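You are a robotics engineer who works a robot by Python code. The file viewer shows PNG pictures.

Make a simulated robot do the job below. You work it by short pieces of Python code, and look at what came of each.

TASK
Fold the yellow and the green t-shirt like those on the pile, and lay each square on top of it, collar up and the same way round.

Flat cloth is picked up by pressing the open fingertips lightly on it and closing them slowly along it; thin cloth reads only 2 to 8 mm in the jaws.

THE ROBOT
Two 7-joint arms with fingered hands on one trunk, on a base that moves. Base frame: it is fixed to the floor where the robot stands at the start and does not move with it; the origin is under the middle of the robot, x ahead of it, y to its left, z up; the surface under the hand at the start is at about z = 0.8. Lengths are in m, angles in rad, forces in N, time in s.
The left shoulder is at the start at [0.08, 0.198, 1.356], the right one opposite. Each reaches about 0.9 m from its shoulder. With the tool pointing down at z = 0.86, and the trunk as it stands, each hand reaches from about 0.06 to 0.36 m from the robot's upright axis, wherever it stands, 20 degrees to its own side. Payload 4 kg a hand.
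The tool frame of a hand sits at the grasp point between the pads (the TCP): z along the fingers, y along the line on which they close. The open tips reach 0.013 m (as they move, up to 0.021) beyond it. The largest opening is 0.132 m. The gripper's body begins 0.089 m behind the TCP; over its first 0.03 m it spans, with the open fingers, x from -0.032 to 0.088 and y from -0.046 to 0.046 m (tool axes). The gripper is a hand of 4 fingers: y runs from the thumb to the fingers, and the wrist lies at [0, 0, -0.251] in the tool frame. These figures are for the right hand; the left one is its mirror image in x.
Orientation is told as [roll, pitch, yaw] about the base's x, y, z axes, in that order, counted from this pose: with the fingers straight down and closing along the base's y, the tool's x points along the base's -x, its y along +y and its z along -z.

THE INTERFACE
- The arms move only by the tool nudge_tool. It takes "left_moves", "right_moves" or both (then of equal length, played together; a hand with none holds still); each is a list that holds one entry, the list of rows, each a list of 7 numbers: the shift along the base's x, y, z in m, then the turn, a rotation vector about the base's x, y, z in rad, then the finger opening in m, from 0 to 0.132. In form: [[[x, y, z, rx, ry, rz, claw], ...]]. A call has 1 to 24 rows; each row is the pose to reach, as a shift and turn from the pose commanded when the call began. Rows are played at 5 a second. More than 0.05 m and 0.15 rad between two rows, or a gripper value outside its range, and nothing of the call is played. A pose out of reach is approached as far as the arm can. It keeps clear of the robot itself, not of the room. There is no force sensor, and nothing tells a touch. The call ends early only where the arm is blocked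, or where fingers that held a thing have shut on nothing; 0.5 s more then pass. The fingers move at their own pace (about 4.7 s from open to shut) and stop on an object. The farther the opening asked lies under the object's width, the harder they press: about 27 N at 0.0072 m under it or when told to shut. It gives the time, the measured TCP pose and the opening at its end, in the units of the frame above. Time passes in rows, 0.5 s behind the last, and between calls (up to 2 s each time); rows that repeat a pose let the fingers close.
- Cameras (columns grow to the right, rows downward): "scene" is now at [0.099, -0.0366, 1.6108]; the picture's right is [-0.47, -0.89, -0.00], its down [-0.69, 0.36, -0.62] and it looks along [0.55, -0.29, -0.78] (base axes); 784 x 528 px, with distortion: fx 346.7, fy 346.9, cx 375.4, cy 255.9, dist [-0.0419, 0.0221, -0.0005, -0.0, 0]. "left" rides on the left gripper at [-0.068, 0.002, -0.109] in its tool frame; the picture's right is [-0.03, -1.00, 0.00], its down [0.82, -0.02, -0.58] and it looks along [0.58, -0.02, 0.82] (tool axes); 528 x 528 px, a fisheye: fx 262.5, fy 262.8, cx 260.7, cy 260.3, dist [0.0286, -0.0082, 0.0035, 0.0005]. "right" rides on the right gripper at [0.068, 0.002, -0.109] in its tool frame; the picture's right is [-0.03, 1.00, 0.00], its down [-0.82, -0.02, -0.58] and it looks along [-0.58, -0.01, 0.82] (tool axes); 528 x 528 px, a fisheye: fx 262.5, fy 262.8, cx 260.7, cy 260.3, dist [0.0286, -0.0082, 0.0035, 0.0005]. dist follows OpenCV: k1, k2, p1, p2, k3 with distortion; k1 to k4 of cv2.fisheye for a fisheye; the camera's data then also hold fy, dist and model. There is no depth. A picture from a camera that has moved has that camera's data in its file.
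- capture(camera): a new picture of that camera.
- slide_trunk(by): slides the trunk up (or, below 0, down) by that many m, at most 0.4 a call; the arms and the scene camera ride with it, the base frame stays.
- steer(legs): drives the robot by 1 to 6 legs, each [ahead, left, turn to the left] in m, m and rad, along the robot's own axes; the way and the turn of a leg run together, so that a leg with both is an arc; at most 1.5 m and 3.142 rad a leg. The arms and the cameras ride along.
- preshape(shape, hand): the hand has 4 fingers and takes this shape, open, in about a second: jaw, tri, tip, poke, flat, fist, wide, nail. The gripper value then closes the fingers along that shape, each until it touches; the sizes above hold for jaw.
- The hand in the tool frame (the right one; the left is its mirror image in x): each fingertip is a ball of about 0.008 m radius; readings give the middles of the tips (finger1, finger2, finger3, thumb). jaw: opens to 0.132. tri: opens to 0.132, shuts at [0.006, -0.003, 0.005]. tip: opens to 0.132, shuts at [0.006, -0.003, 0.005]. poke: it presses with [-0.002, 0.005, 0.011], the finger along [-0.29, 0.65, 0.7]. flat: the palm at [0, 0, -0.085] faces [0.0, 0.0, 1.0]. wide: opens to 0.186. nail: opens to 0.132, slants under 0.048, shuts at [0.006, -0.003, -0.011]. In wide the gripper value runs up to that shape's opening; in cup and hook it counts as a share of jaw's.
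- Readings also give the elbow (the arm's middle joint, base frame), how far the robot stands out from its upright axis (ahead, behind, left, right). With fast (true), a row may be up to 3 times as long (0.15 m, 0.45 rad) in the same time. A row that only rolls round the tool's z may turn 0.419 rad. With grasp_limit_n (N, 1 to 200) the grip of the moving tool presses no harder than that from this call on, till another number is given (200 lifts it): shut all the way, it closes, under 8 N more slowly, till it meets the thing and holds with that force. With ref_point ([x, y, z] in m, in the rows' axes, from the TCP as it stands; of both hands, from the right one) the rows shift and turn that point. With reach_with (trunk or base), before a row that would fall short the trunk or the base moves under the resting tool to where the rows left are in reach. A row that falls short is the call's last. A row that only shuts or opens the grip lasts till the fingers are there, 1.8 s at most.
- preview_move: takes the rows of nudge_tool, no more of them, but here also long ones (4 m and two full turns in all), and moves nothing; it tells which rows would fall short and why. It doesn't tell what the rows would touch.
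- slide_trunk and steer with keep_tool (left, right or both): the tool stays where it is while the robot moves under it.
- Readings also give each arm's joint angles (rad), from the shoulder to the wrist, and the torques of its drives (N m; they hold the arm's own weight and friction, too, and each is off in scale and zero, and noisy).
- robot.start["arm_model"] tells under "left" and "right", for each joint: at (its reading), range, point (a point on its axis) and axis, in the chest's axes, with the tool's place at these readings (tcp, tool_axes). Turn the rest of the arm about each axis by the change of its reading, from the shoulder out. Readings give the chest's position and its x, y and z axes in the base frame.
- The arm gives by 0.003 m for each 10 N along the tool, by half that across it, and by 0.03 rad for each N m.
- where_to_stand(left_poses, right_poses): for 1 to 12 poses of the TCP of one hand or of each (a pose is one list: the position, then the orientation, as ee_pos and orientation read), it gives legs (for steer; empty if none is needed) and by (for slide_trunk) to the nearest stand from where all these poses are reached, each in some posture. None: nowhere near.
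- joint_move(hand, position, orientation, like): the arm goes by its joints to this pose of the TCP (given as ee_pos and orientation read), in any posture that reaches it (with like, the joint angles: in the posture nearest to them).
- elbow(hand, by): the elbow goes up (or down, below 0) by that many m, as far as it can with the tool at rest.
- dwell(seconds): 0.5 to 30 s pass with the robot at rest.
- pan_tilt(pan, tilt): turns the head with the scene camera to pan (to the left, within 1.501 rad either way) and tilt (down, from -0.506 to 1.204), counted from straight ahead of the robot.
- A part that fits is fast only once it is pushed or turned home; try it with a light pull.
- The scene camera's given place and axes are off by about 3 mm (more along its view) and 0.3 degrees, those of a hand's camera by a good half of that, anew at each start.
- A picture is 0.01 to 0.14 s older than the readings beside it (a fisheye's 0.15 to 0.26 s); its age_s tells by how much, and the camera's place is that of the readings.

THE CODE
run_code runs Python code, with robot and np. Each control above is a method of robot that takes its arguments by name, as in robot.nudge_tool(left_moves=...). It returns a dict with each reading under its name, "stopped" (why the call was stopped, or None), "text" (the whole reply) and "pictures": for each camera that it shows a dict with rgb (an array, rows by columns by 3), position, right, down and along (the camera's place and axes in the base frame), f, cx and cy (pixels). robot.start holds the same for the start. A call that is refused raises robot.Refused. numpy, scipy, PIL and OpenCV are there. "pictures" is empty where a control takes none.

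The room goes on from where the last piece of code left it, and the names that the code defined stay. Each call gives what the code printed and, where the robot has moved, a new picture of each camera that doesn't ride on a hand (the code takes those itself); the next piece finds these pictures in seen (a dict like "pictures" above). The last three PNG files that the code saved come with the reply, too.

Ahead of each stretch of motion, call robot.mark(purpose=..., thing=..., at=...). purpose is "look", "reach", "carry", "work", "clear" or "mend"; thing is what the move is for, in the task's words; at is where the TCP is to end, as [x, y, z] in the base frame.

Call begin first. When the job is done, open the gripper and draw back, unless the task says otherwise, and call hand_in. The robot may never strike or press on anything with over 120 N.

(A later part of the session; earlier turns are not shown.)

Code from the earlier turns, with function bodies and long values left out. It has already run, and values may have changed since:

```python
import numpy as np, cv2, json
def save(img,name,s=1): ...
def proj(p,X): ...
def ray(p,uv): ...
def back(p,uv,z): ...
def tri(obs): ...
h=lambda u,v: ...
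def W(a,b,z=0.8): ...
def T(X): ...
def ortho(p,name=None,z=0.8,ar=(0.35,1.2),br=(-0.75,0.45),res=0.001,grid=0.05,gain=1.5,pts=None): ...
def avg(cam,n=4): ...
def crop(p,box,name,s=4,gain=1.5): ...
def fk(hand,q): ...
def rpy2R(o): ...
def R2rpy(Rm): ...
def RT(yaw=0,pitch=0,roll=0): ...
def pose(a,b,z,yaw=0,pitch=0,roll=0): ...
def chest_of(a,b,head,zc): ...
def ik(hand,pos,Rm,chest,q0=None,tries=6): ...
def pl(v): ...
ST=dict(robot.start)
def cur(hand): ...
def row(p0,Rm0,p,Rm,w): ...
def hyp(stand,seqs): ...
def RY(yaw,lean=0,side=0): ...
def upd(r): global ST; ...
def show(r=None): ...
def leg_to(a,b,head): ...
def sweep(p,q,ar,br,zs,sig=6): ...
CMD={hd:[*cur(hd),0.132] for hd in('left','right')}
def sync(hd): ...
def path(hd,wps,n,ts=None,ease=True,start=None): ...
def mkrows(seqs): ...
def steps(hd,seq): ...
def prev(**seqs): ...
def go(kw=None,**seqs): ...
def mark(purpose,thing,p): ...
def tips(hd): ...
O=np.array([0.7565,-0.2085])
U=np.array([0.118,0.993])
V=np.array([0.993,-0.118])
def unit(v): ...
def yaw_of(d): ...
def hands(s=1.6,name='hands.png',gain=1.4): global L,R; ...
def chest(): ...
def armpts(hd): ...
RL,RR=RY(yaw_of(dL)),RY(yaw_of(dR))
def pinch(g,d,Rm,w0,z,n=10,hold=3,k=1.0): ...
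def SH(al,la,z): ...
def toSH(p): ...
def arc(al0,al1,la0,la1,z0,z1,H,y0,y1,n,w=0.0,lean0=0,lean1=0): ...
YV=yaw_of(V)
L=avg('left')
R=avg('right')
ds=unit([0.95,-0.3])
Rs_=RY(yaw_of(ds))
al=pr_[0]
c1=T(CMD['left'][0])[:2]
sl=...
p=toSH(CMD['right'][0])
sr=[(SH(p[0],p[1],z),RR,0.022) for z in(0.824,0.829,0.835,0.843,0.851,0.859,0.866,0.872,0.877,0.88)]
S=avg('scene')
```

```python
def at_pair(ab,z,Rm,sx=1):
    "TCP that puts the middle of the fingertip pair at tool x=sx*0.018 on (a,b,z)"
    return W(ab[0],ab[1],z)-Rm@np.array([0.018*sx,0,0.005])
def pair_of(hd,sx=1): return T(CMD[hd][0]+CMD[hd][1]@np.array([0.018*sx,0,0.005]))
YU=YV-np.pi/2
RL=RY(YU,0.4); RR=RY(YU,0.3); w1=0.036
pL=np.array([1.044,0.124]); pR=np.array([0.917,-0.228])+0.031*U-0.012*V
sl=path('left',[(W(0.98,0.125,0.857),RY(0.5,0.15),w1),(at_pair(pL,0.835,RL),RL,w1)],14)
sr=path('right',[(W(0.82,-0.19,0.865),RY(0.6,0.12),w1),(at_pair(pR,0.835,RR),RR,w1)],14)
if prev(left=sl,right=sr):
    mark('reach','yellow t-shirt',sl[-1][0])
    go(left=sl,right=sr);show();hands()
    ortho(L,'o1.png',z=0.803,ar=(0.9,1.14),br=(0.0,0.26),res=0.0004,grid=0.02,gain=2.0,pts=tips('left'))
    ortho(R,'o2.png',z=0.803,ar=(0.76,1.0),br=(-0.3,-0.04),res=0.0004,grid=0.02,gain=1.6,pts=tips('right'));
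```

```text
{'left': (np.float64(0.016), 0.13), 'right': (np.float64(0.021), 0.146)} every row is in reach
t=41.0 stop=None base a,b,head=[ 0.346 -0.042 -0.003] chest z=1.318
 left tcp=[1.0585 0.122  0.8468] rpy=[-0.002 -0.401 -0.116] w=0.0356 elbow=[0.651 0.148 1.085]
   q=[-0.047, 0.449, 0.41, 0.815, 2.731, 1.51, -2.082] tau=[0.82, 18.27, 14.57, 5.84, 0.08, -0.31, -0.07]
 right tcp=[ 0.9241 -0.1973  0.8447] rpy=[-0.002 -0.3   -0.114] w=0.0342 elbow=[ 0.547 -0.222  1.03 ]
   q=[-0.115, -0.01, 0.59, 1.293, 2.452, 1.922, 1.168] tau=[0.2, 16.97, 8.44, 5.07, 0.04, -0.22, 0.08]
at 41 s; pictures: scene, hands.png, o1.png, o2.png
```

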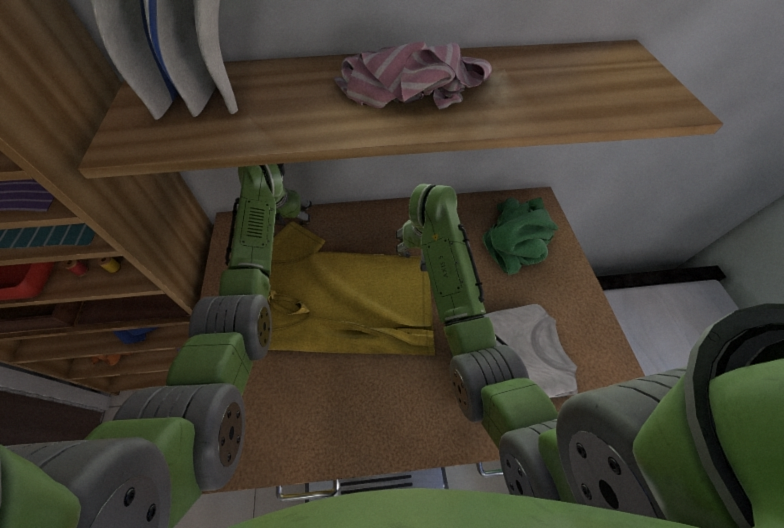

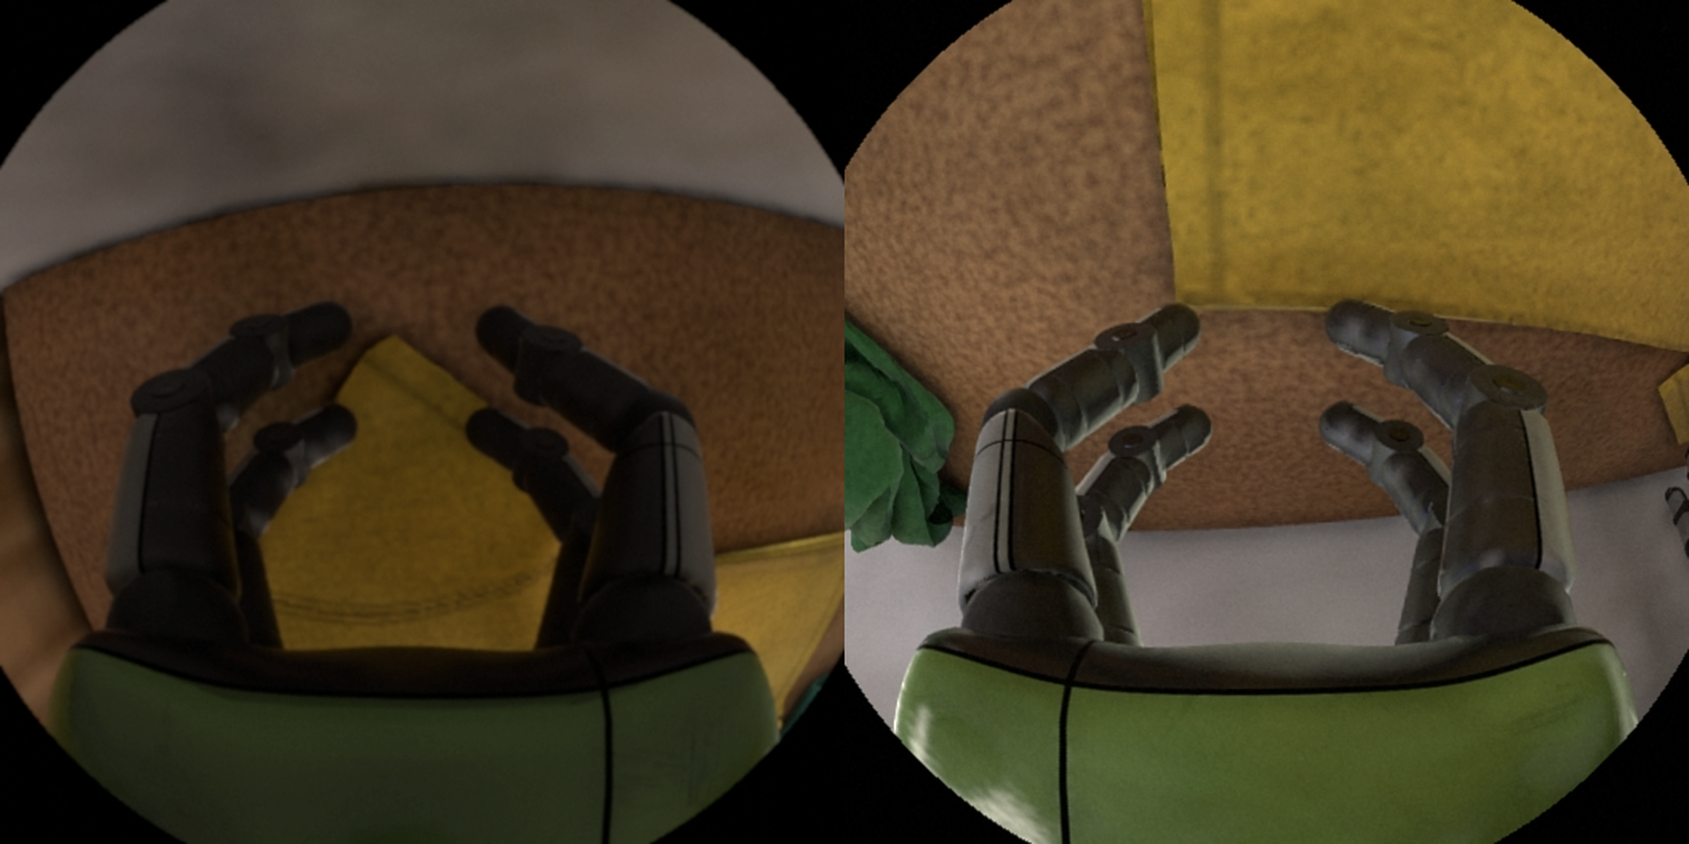

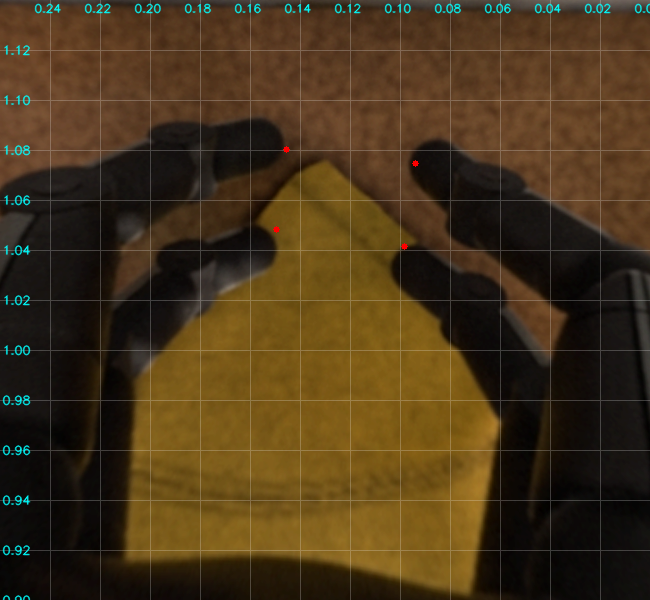

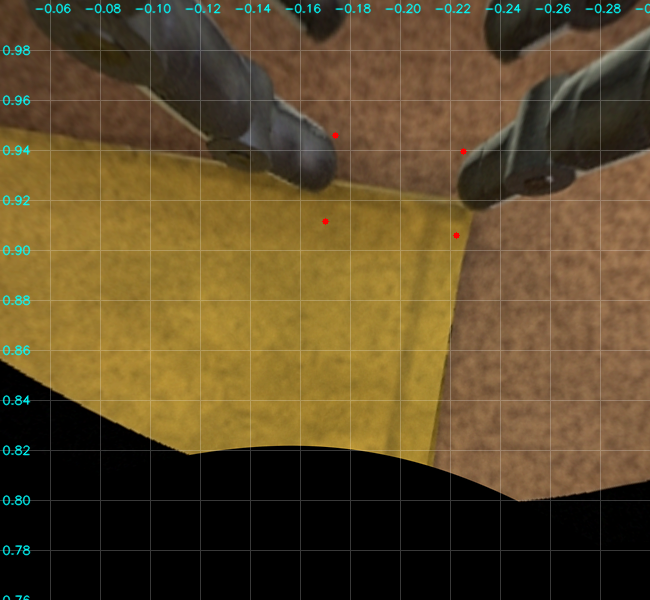

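```python
def grab(ab,Rm,w,zc,d=None,k=0,sx=1,z0=0.835,n=9,hold=2):
    "down onto the cloth, then close slowly; with k=1 the tips on side d stand still"
    d=np.zeros(2) if d is None else np.array(d)
    out=[(at_pair(ab,zc+(z0-zc)*f,Rm,sx),Rm,w) for f in(0.6,0.3,0.1,0,0)]
    for i in range(1,n+1):
        wi=w*(1-i/n); out.append((at_pair(np.array(ab)+k*d*(w-max(wi,0.002))/2,zc,Rm,sx),Rm,wi))
    return out+[out[-1]]*hold
pL=np.array([1.040,0.125]); pR=pR+0.002*V
mark('work','yellow t-shirt',at_pair(pL,0.8075,RL))
go(left=grab(pL,RL,w1,0.8075),right=grab(pR,RR,w1,0.8075,U,1));show()
print(ST['left_fingertips'],ST['right_fingertips'])
hands(gain=1.8)
```

```text
t=45.2 stop=None base a,b,head=[ 0.346 -0.042 -0.003] chest z=1.318
 left tcp=[1.0541 0.1227 0.8206] rpy=[-0.002 -0.398 -0.116] w=0.0000 elbow=[0.649 0.149 1.08 ]
   q=[-0.045, 0.463, 0.356, 0.784, 2.765, 1.426, -2.054] tau=[0.97, 15.72, 13.15, 5.14, 0.01, -0.25, -0.06]
 right tcp=[ 0.9284 -0.1818  0.8191] rpy=[-0.004 -0.299 -0.114] w=0.0100 elbow=[ 0.551 -0.217  1.027]
   q=[-0.15, 0.037, 0.518, 1.241, 2.487, 1.824, 1.253] tau=[-0.3, 13.82, 7.34, 4.21, 0.67, 0.3, 0.03]

[[-0.0179, 0.005, 0.006], [0.018, 0.0046, 0.0014], [0.0177, -0.0042, 0.0031], [-0.0177, -0.0044, 0.0044]] [[0.0178, 0.0026, 0.0001], [-0.0179, 0.0047, 0.0021], [-0.0185, -0.0038, 0.0009], [0.0174, -0.009, 0.0025]]
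at 47 s; pictures: scene, hands.png
```

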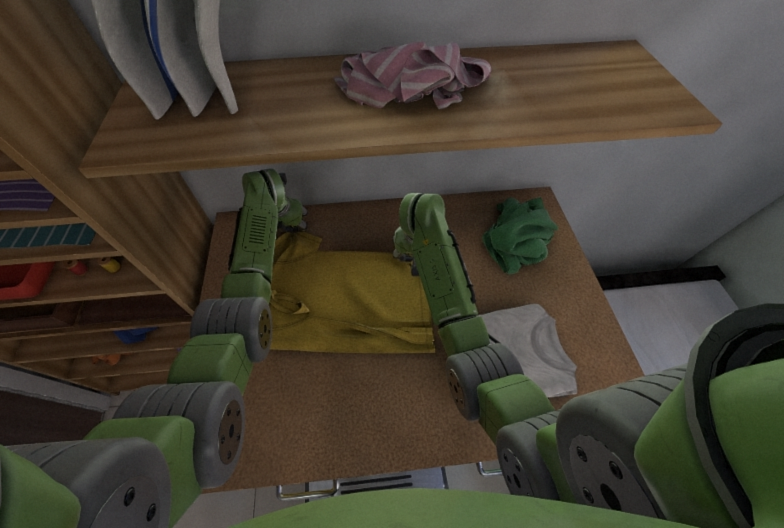

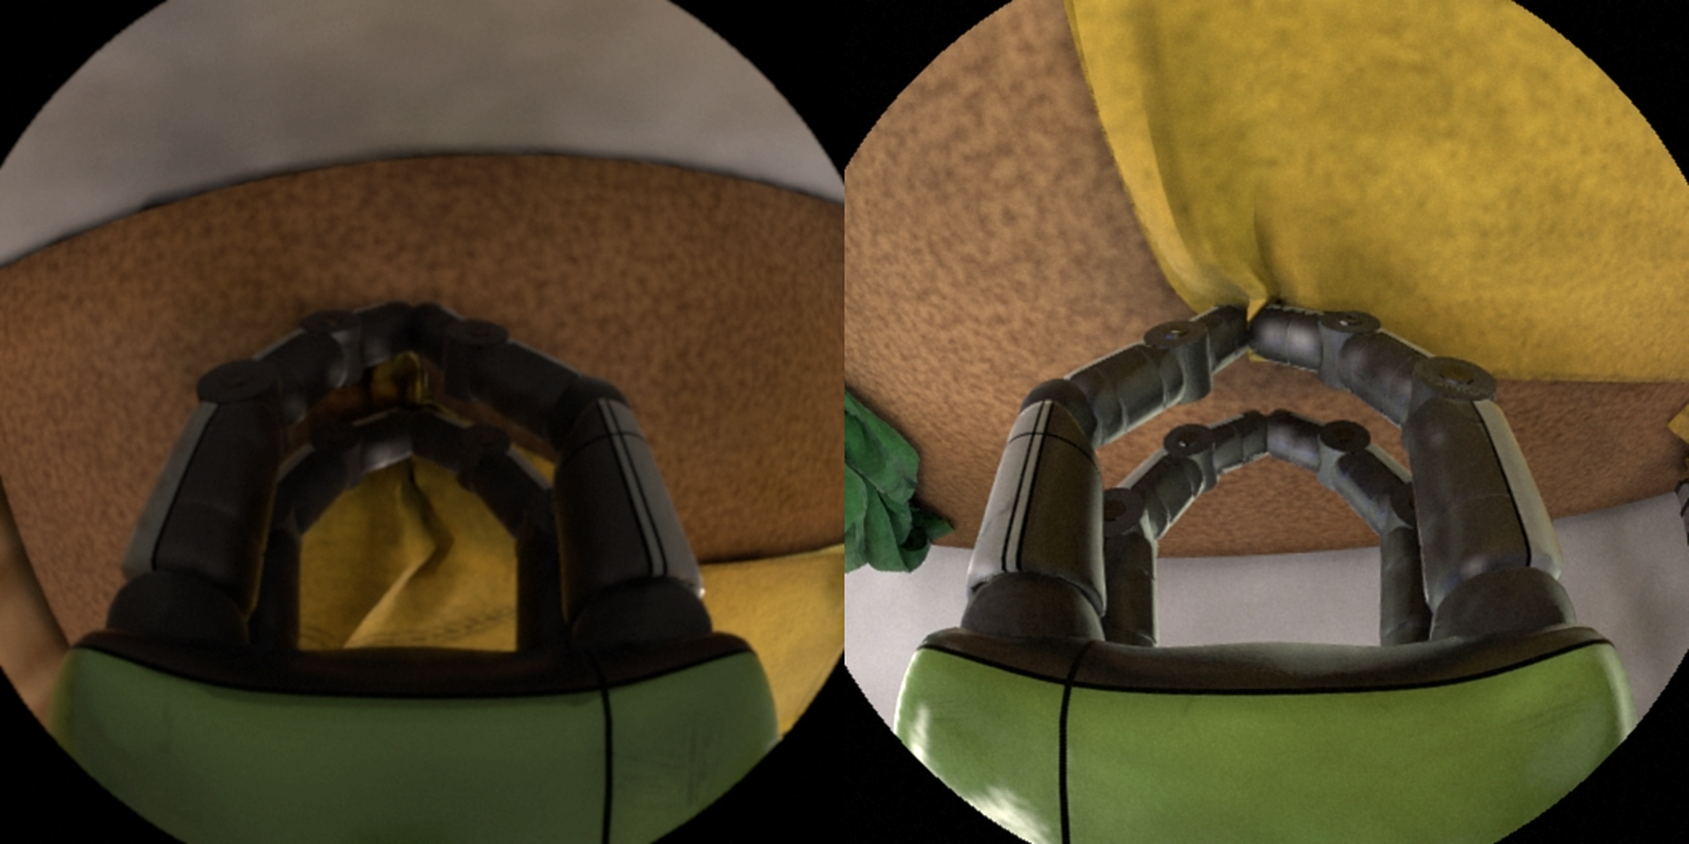

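```python
L=avg('left');R=avg('right')
crop(L,(170,160,350,410),'c1.png',4.5,3.2);crop(R,(170,110,350,330),'c2.png',4.5,1.6)
t=robot.preview_move(left_moves=[[[0,0,0,0,0,0,0.0]]],right_moves=[[[0,0,0,0,0,0,0.0]]]);print(t['text'])
```

```text
every row is in reach
left fingertips at the last pose, as now bent (base frame): [[1.046, -0.274, 0.82], [1.015, -0.258, 0.81], [1.011, -0.267, 0.809], [1.041, -0.282, 0.821]]
right fingertips at the last pose, as now bent (base frame): [[0.785, -0.496, 0.813], [0.817, -0.511, 0.822], [0.812, -0.519, 0.822], [0.779, -0.507, 0.81]]
at 47 s; pictures: scene, c1.png, c2.png
```

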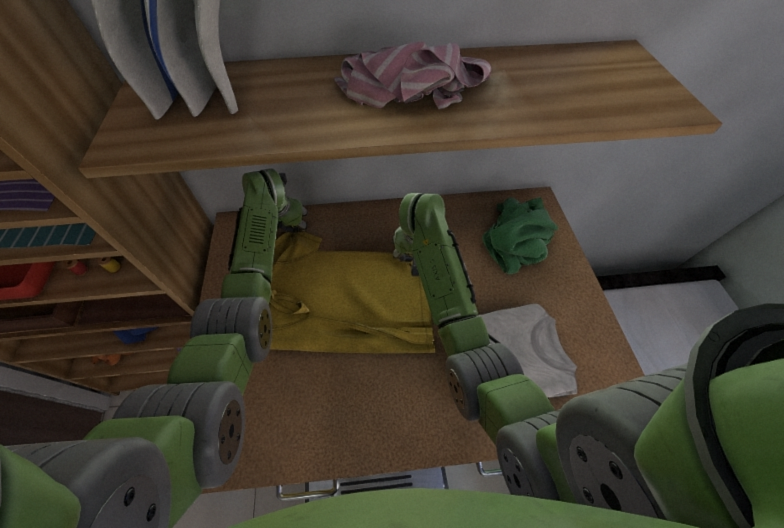

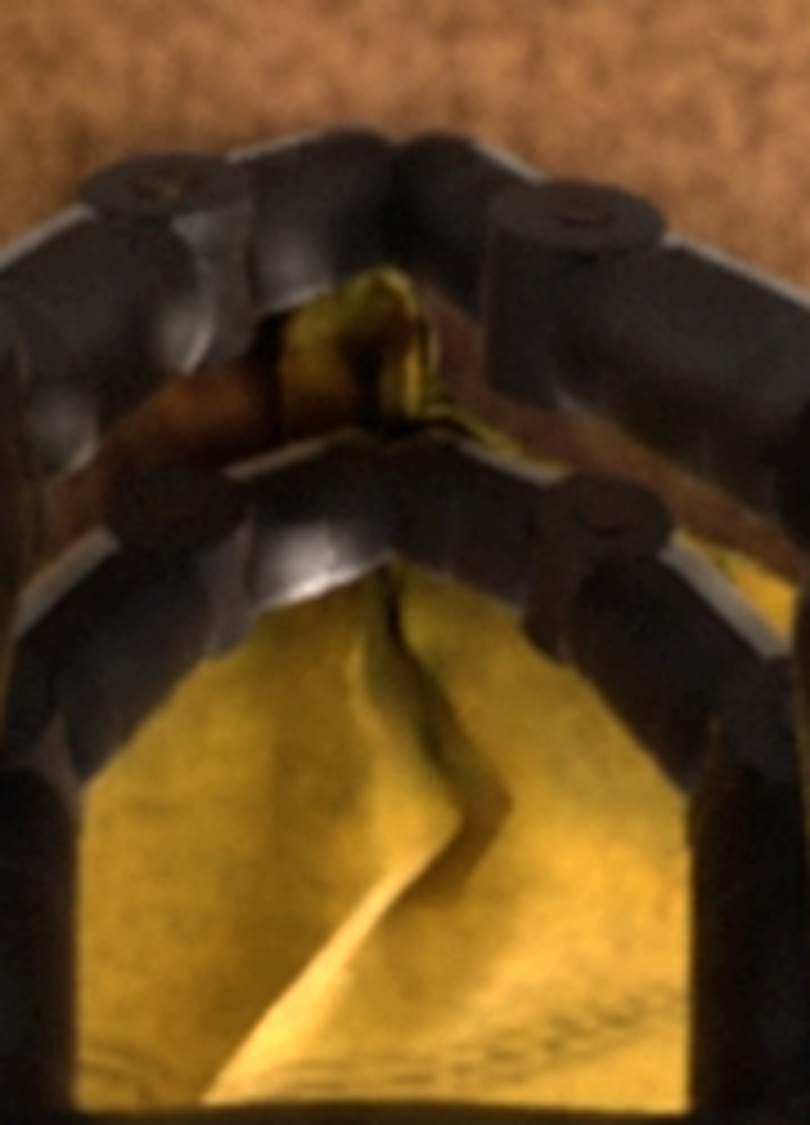

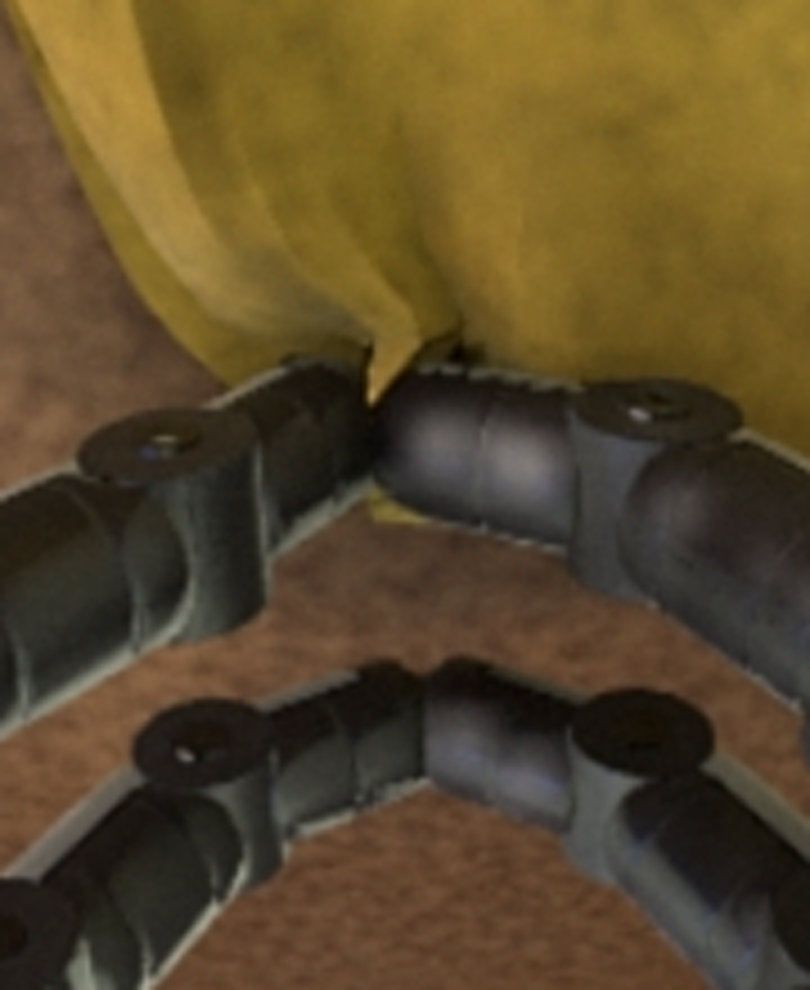

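```python
qL,qR=pair_of('left'),pair_of('right')
sl=[(at_pair(qL[:2]-V*d,z,RL),RL,0) for d,z in[(0,0.812),(0.001,0.818),(0.003,0.825),(0.005,0.83)]]
sr=[(at_pair(qR[:2]-V*d,z,RR),RR,0) for d,z in[(0,0.812),(0.001,0.818),(0.003,0.824),(0.005,0.828)]]
mark('work','yellow t-shirt',sl[-1][0])
go(left=sl,right=sr);show()
print(ST['left_fingertips'],ST['right_fingertips'])
hands(gain=2.2)
```

```text
t=48.4 stop=None base a,b,head=[ 0.346 -0.042 -0.003] chest z=1.318
 left tcp=[1.0489 0.1238 0.8416] rpy=[-0.002 -0.4   -0.116] w=0.0000 elbow=[0.642 0.149 1.078]
   q=[-0.044, 0.405, 0.428, 0.848, 2.728, 1.52, -2.089] tau=[0.87, 16.82, 14.78, 6.17, 0.04, -0.35, -0.04]
 right tcp=[ 0.9232 -0.1805  0.838 ] rpy=[-0.004 -0.299 -0.114] w=0.0061 elbow=[ 0.547 -0.218  1.029]
   q=[-0.154, 0.002, 0.569, 1.285, 2.45, 1.901, 1.216] tau=[0.39, 17.08, 8.58, 4.83, 0.03, 0.0, 0.05]

[[-0.0179, 0.005, 0.006], [0.0173, 0.0051, 0.0019], [0.0179, -0.0048, 0.0034], [-0.0177, -0.0044, 0.0044]] [[0.0184, 0.0036, 0.002], [-0.0178, 0.0066, 0.0028], [-0.0183, -0.0049, 0.0031], [0.0193, -0.0087, 0.0036]]
at 48 s; pictures: scene, hands.png
```

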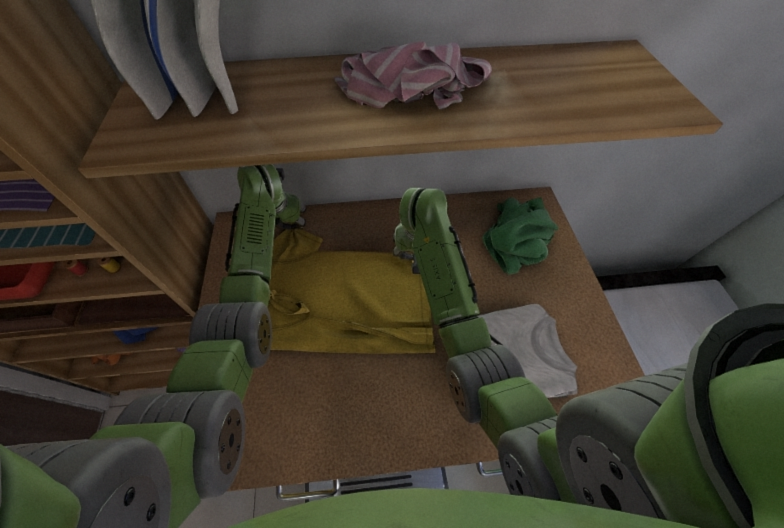

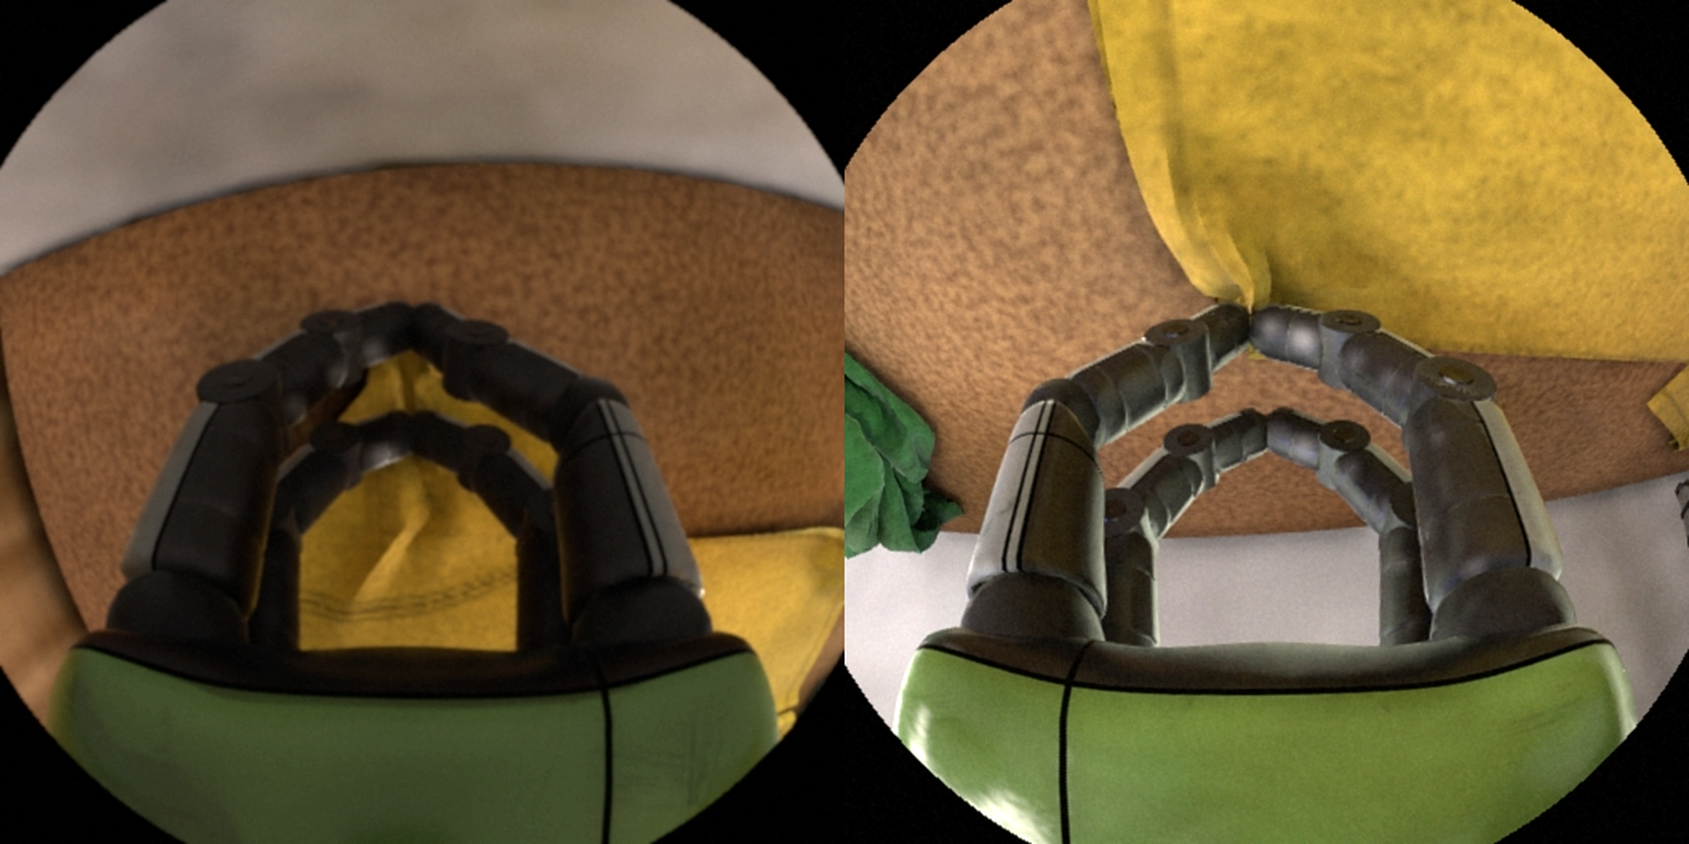

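```python
S=avg('scene')
ortho(L,'o1.png',z=0.803,ar=(0.9,1.14),br=(0.0,0.26),res=0.0004,grid=0.02,gain=2.4,pts=tips('left'))
ortho(S,'o2.png',z=0.803,ar=(0.9,1.14),br=(0.0,0.26),res=0.0004,grid=0.02,gain=2.4);
```

```text
at 48 s; pictures: o1.png, o2.png
```

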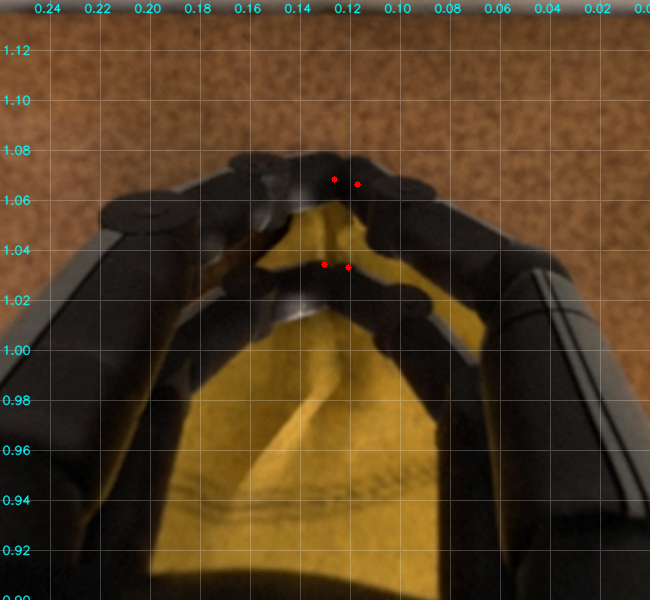

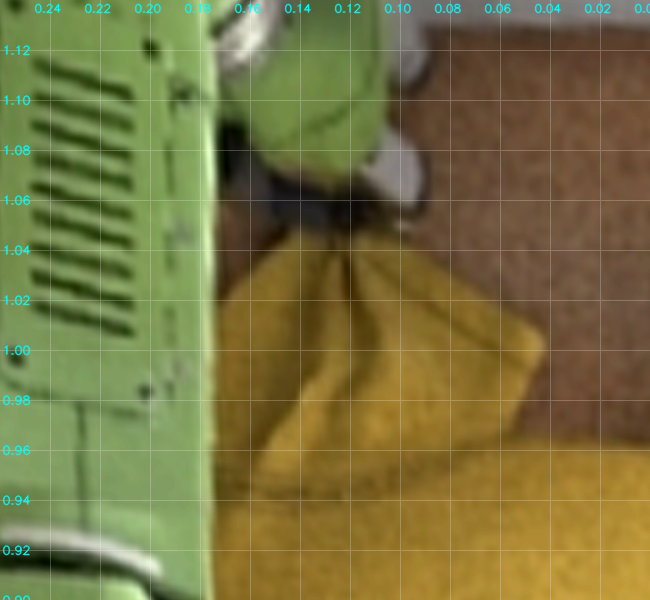

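```python
RL=RY(YU,0.2); w2=0.064; pL=np.array([1.012,0.122])
s1=path('left',[(at_pair(pL,0.822,RL),RL,w2)],9)
s1=[(p,Rm,w2) for p,Rm,w in s1]
s2=grab(pL,RL,w2,0.808,z0=0.822,n=12,hold=2)[1:]
if prev(left=s1+s2):
    mark('mend','yellow t-shirt',s2[-1][0])
    go(left=s1+s2);show()
    print(ST['left_fingertips'],ST['right_fingertips'])
    hands(gain=2.2)
```

```text
{'left': (np.float64(0.01), 0.028)} every row is in reach
t=56.1 stop=None base a,b,head=[ 0.346 -0.042 -0.003] chest z=1.318
 left tcp=[1.0284 0.1194 0.8168] rpy=[-0.002 -0.199 -0.114] w=0.0135 elbow=[0.672 0.144 1.102]
   q=[-0.059, 0.564, 0.347, 0.656, 2.665, 1.632, -2.115] tau=[1.23, 17.97, 14.32, 5.68, -0.1, -0.43, -0.02]
 right tcp=[ 0.9231 -0.1806  0.838 ] rpy=[-0.002 -0.298 -0.116] w=0.0049 elbow=[ 0.547 -0.218  1.029]
   q=[-0.154, 0.003, 0.569, 1.285, 2.45, 1.901, 1.216] tau=[0.44, 17.03, 8.77, 4.76, 0.09, -0.08, 0.06]

[[-0.0182, 0.0051, 0.0013], [0.0182, 0.0094, 0.0013], [0.0174, -0.009, 0.0018], [-0.0183, -0.0076, 0.0025]] [[0.0184, 0.0036, 0.002], [-0.0178, 0.0066, 0.0028], [-0.0183, -0.0049, 0.0031], [0.019, -0.0096, 0.0055]]
at 56 s; pictures: scene, hands.png
```

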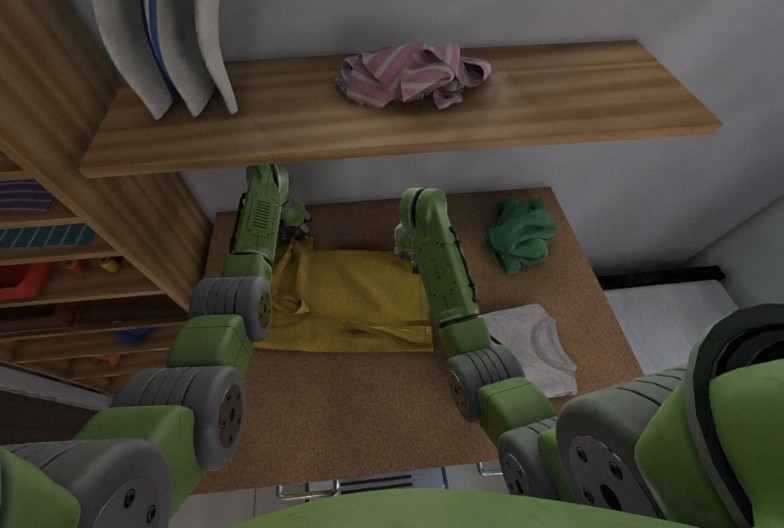

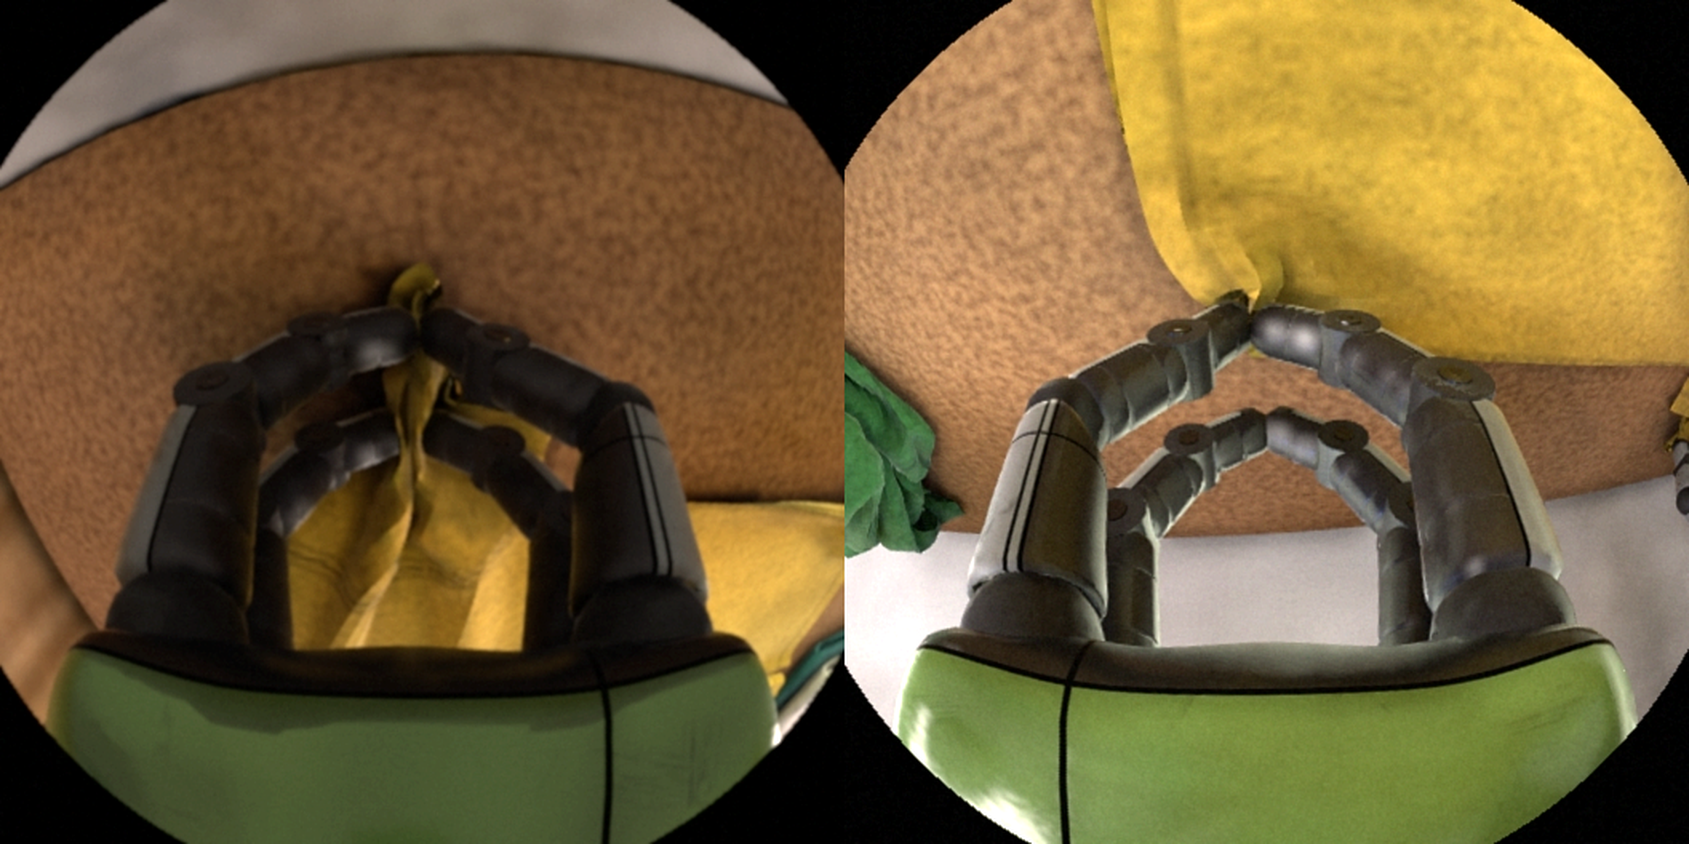

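```python
def sh2(q): return np.array([(np.array(q[:2])-O)@U,(np.array(q[:2])-O)@V])
def arc2(q0,q1,z0,z1,H,Rf,n,sx=1):
    out=[]
    for s in np.arange(1,n+1)/n:
        e=0.6*s+0.4*(0.5-0.5*np.cos(np.pi*s)); c=0.5-0.5*np.cos(np.pi*e); Rm=Rf(e)
        out.append((at_pair(np.array(q0)+(np.array(q1)-np.array(q0))*c,z0+(z1-z0)*c+H*np.sin(np.pi*e),Rm,sx),Rm,0.0))
    return out
qL,qR=pair_of('left'),pair_of('right'); print(sh2(qL),sh2(qR))
eL=O+sh2(qL)[0]*U-0.002*V; eR=O+(sh2(qR)[0]-0.003)*U+0.066*V
sl=arc2(qL[:2],eL,qL[2],0.826,0.055,lambda e:RY(YU,0.2+0.1*e+0.2*np.sin(np.pi*e)),16)
sr=arc2(qR[:2],eR,qR[2],0.819,0.018,lambda e:RY(YU,0.3),16)
print('wrist top',max(T(p-Rm[:,2]*0.251)[2] for p,Rm,w in sl)+0.055)
if prev(left=sl,right=sr):
    mark('work','yellow t-shirt',sl[-1][0])
    go(left=sl,right=sr);show()
    hands(gain=2.0)
    S=avg('scene');ortho(S,'o1.png',z=0.806,ar=(0.6,1.1),br=(-0.3,0.35),res=0.0006,grid=0.05,gain=1.8);
```

```text
[0.3583355 0.2147125] [0.0475742  0.14667791]
wrist top 1.1657237733353585
{'left': (np.float64(0.026), 0.039), 'right': (np.float64(0.01), 0.0)} every row is in reach
t=59.7 stop=None base a,b,head=[ 0.346 -0.042 -0.003] chest z=1.318
 left tcp=[0.8118 0.1457 0.8363] rpy=[-0.002 -0.298 -0.119] w=0.0134 elbow=[0.435 0.158 1.021]
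   q=[-0.012, -0.487, 0.799, 1.559, 2.557, 1.916, -2.29] tau=[0.88, 7.07, 12.54, 5.66, 0.09, -0.24, -0.05]
 right tcp=[ 0.8424 -0.1742  0.8289] rpy=[-0.003 -0.298 -0.114] w=0.0049 elbow=[ 0.472 -0.227  1.011]
   q=[-0.206, -0.274, 0.621, 1.532, 2.414, 1.944, 1.243] tau=[1.07, 10.18, 7.52, 5.08, -0.08, -0.16, 0.11]
at 60 s; pictures: scene, hands.png, o1.png
```

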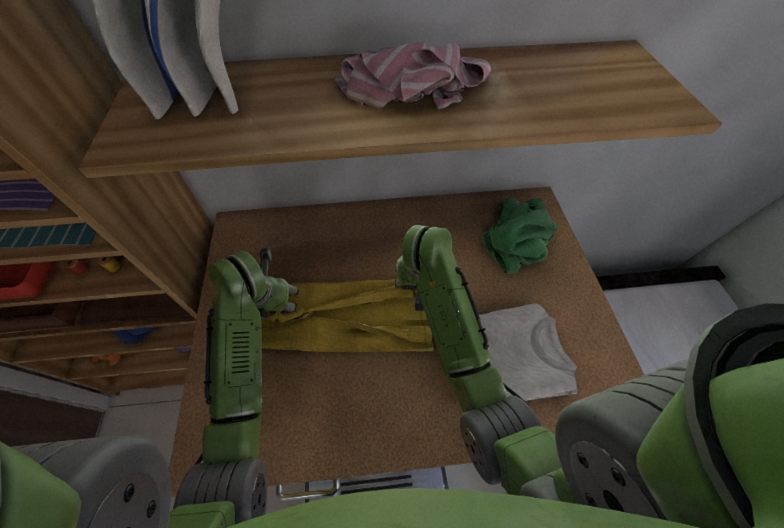

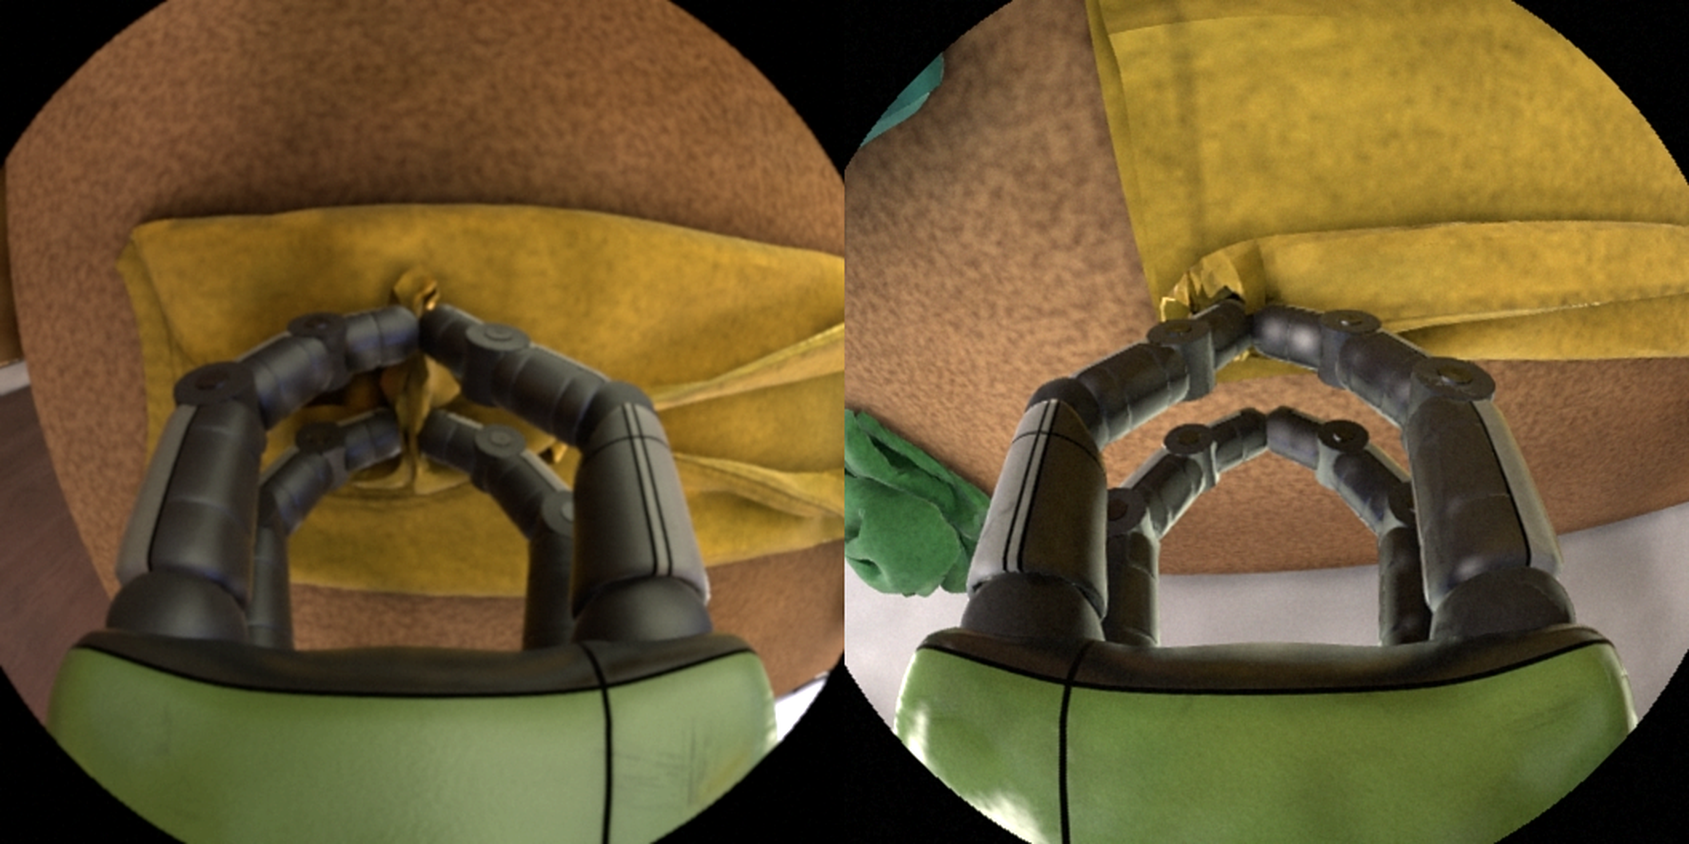

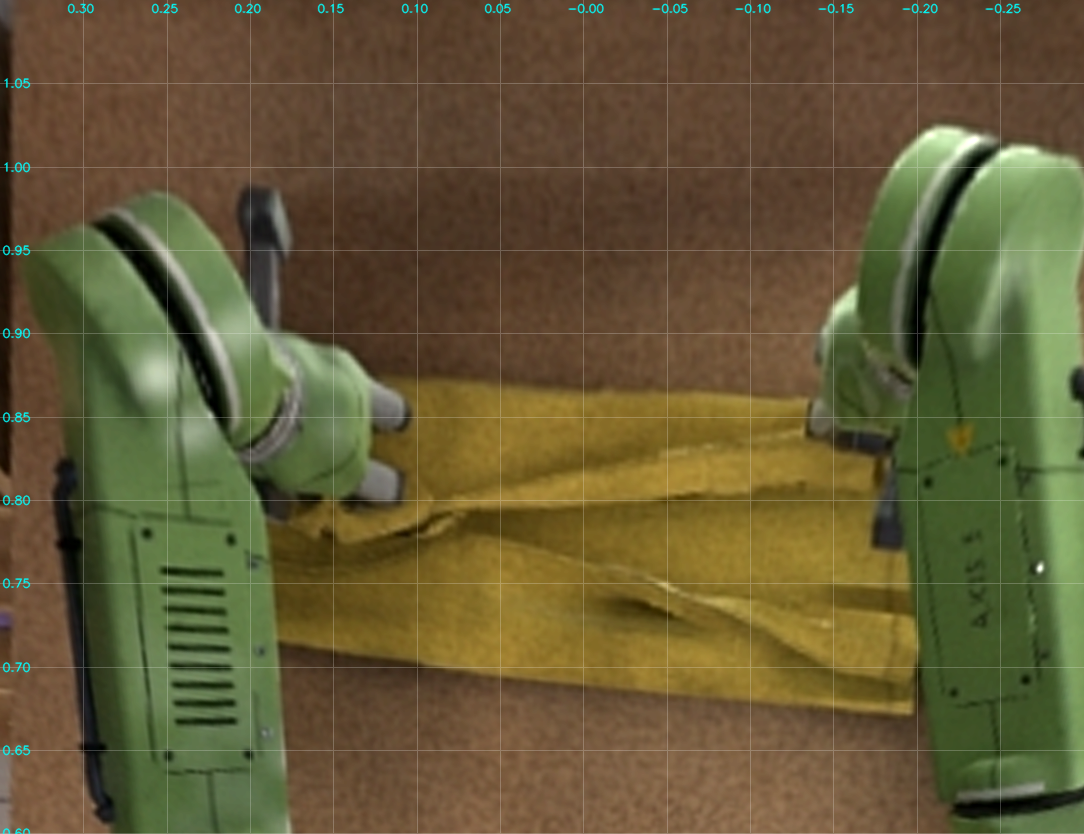

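```python
ortho(L,'o1.png',z=0.806,ar=(0.64,0.96),br=(-0.1,0.33),res=0.0004,grid=0.02,gain=2.0)
ortho(R,'o2.png',z=0.806,ar=(0.64,0.96),br=(-0.28,0.1),res=0.0004,grid=0.02,gain=1.6);
```

```text
at 60 s; pictures: o1.png, o2.png
```

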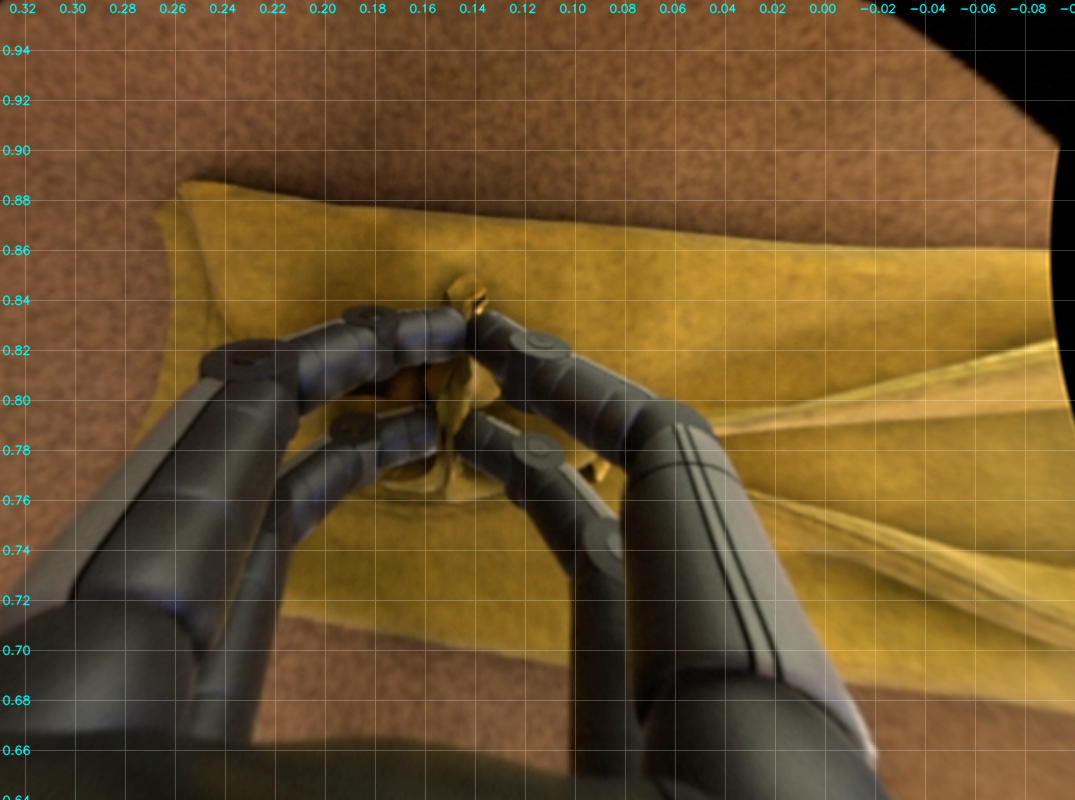

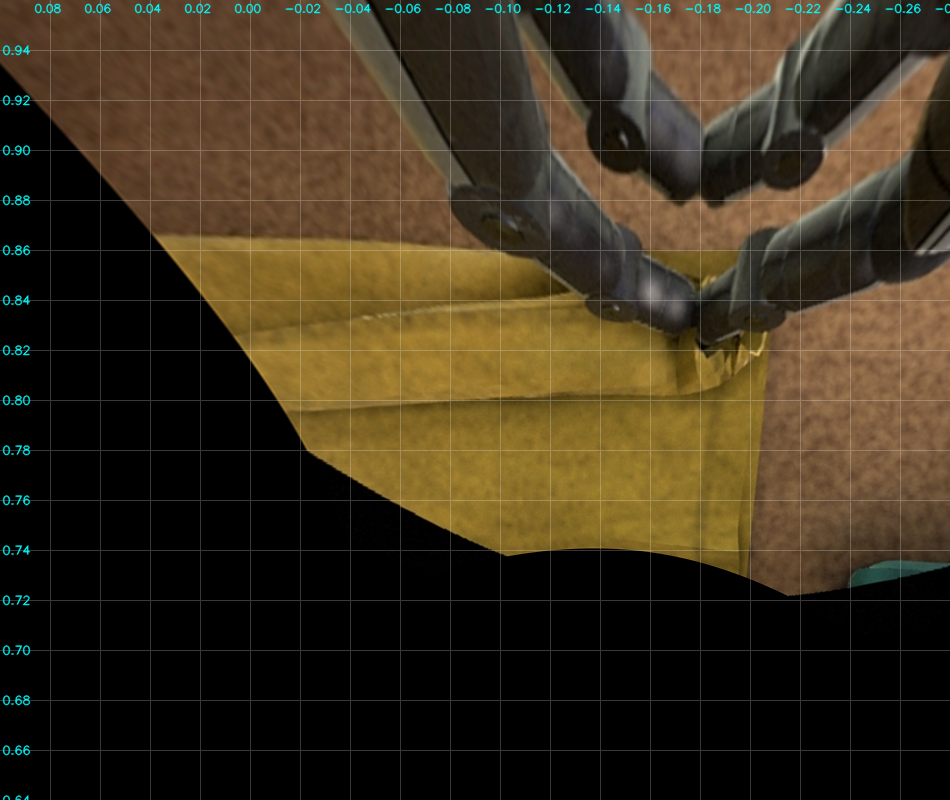

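```python
def pp(al,la,z,Rm,w=0.0): return (at_pair(O+al*U+la*V,z,Rm),Rm,w)
aL,aR=sh2(pair_of('left'))[0],sh2(pair_of('right'))[0]
sl=path('left',[pp(aL,0.06,0.855,RY(YU,0.4)),pp(aL,0.125,0.853,RY(YU,0.45)),pp(aL,0.09,0.848,RY(YU,0.4)),pp(aL,0.056,0.826,RY(YU,0.3))],18,ts=[1,2,3,4])
sr=path('right',[pp(aR,0.085,0.855,RY(YU,0.42)),pp(aR,0.115,0.876,RY(YU,0.5)),pp(aR-0.002,0.072,0.86,RY(YU,0.42)),pp(aR-0.004,0.032,0.82,RY(YU,0.3))],18,ts=[1,2,3,4])
for s in(sl,sr): print('wrist top',max(T(p-Rm[:,2]*0.251)[2] for p,Rm,w in s)+0.055)
if prev(left=sl,right=sr):
    mark('mend','yellow t-shirt',sl[-1][0])
    go(left=sl,right=sr);show()
    hands(gain=2.0)
    S=avg('scene');ortho(S,'o1.png',z=0.806,ar=(0.6,1.1),br=(-0.3,0.35),res=0.0006,grid=0.05,gain=1.8)
    ortho(L,'o2.png',z=0.806,ar=(0.64,0.96),br=(-0.1,0.33),res=0.0004,grid=0.02,gain=2.0);
```

```text
wrist top 1.1533112183430805
wrist top 1.1650106475181259
{'left': (np.float64(0.023), 0.023), 'right': (np.float64(0.016), 0.028)} every row is in reach
t=64.1 stop=None base a,b,head=[ 0.346 -0.042 -0.003] chest z=1.318
 left tcp=[0.8694 0.1388 0.8358] rpy=[-0.002 -0.3   -0.118] w=0.0133 elbow=[0.492 0.157 1.025]
   q=[-0.03, -0.278, 0.759, 1.375, 2.562, 1.894, -2.26] tau=[0.72, 9.31, 13.12, 5.94, 0.1, -0.29, 0.02]
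 right tcp=[ 0.8089 -0.1738  0.8304] rpy=[-0.003 -0.304 -0.114] w=0.0049 elbow=[ 0.44  -0.233  1.009]
   q=[-0.232, -0.384, 0.63, 1.648, 2.395, 1.96, 1.257] tau=[0.64, 9.43, 7.12, 5.13, -0.07, -0.07, 0.06]
at 64 s; pictures: scene, hands.png, o1.png, o2.png
```

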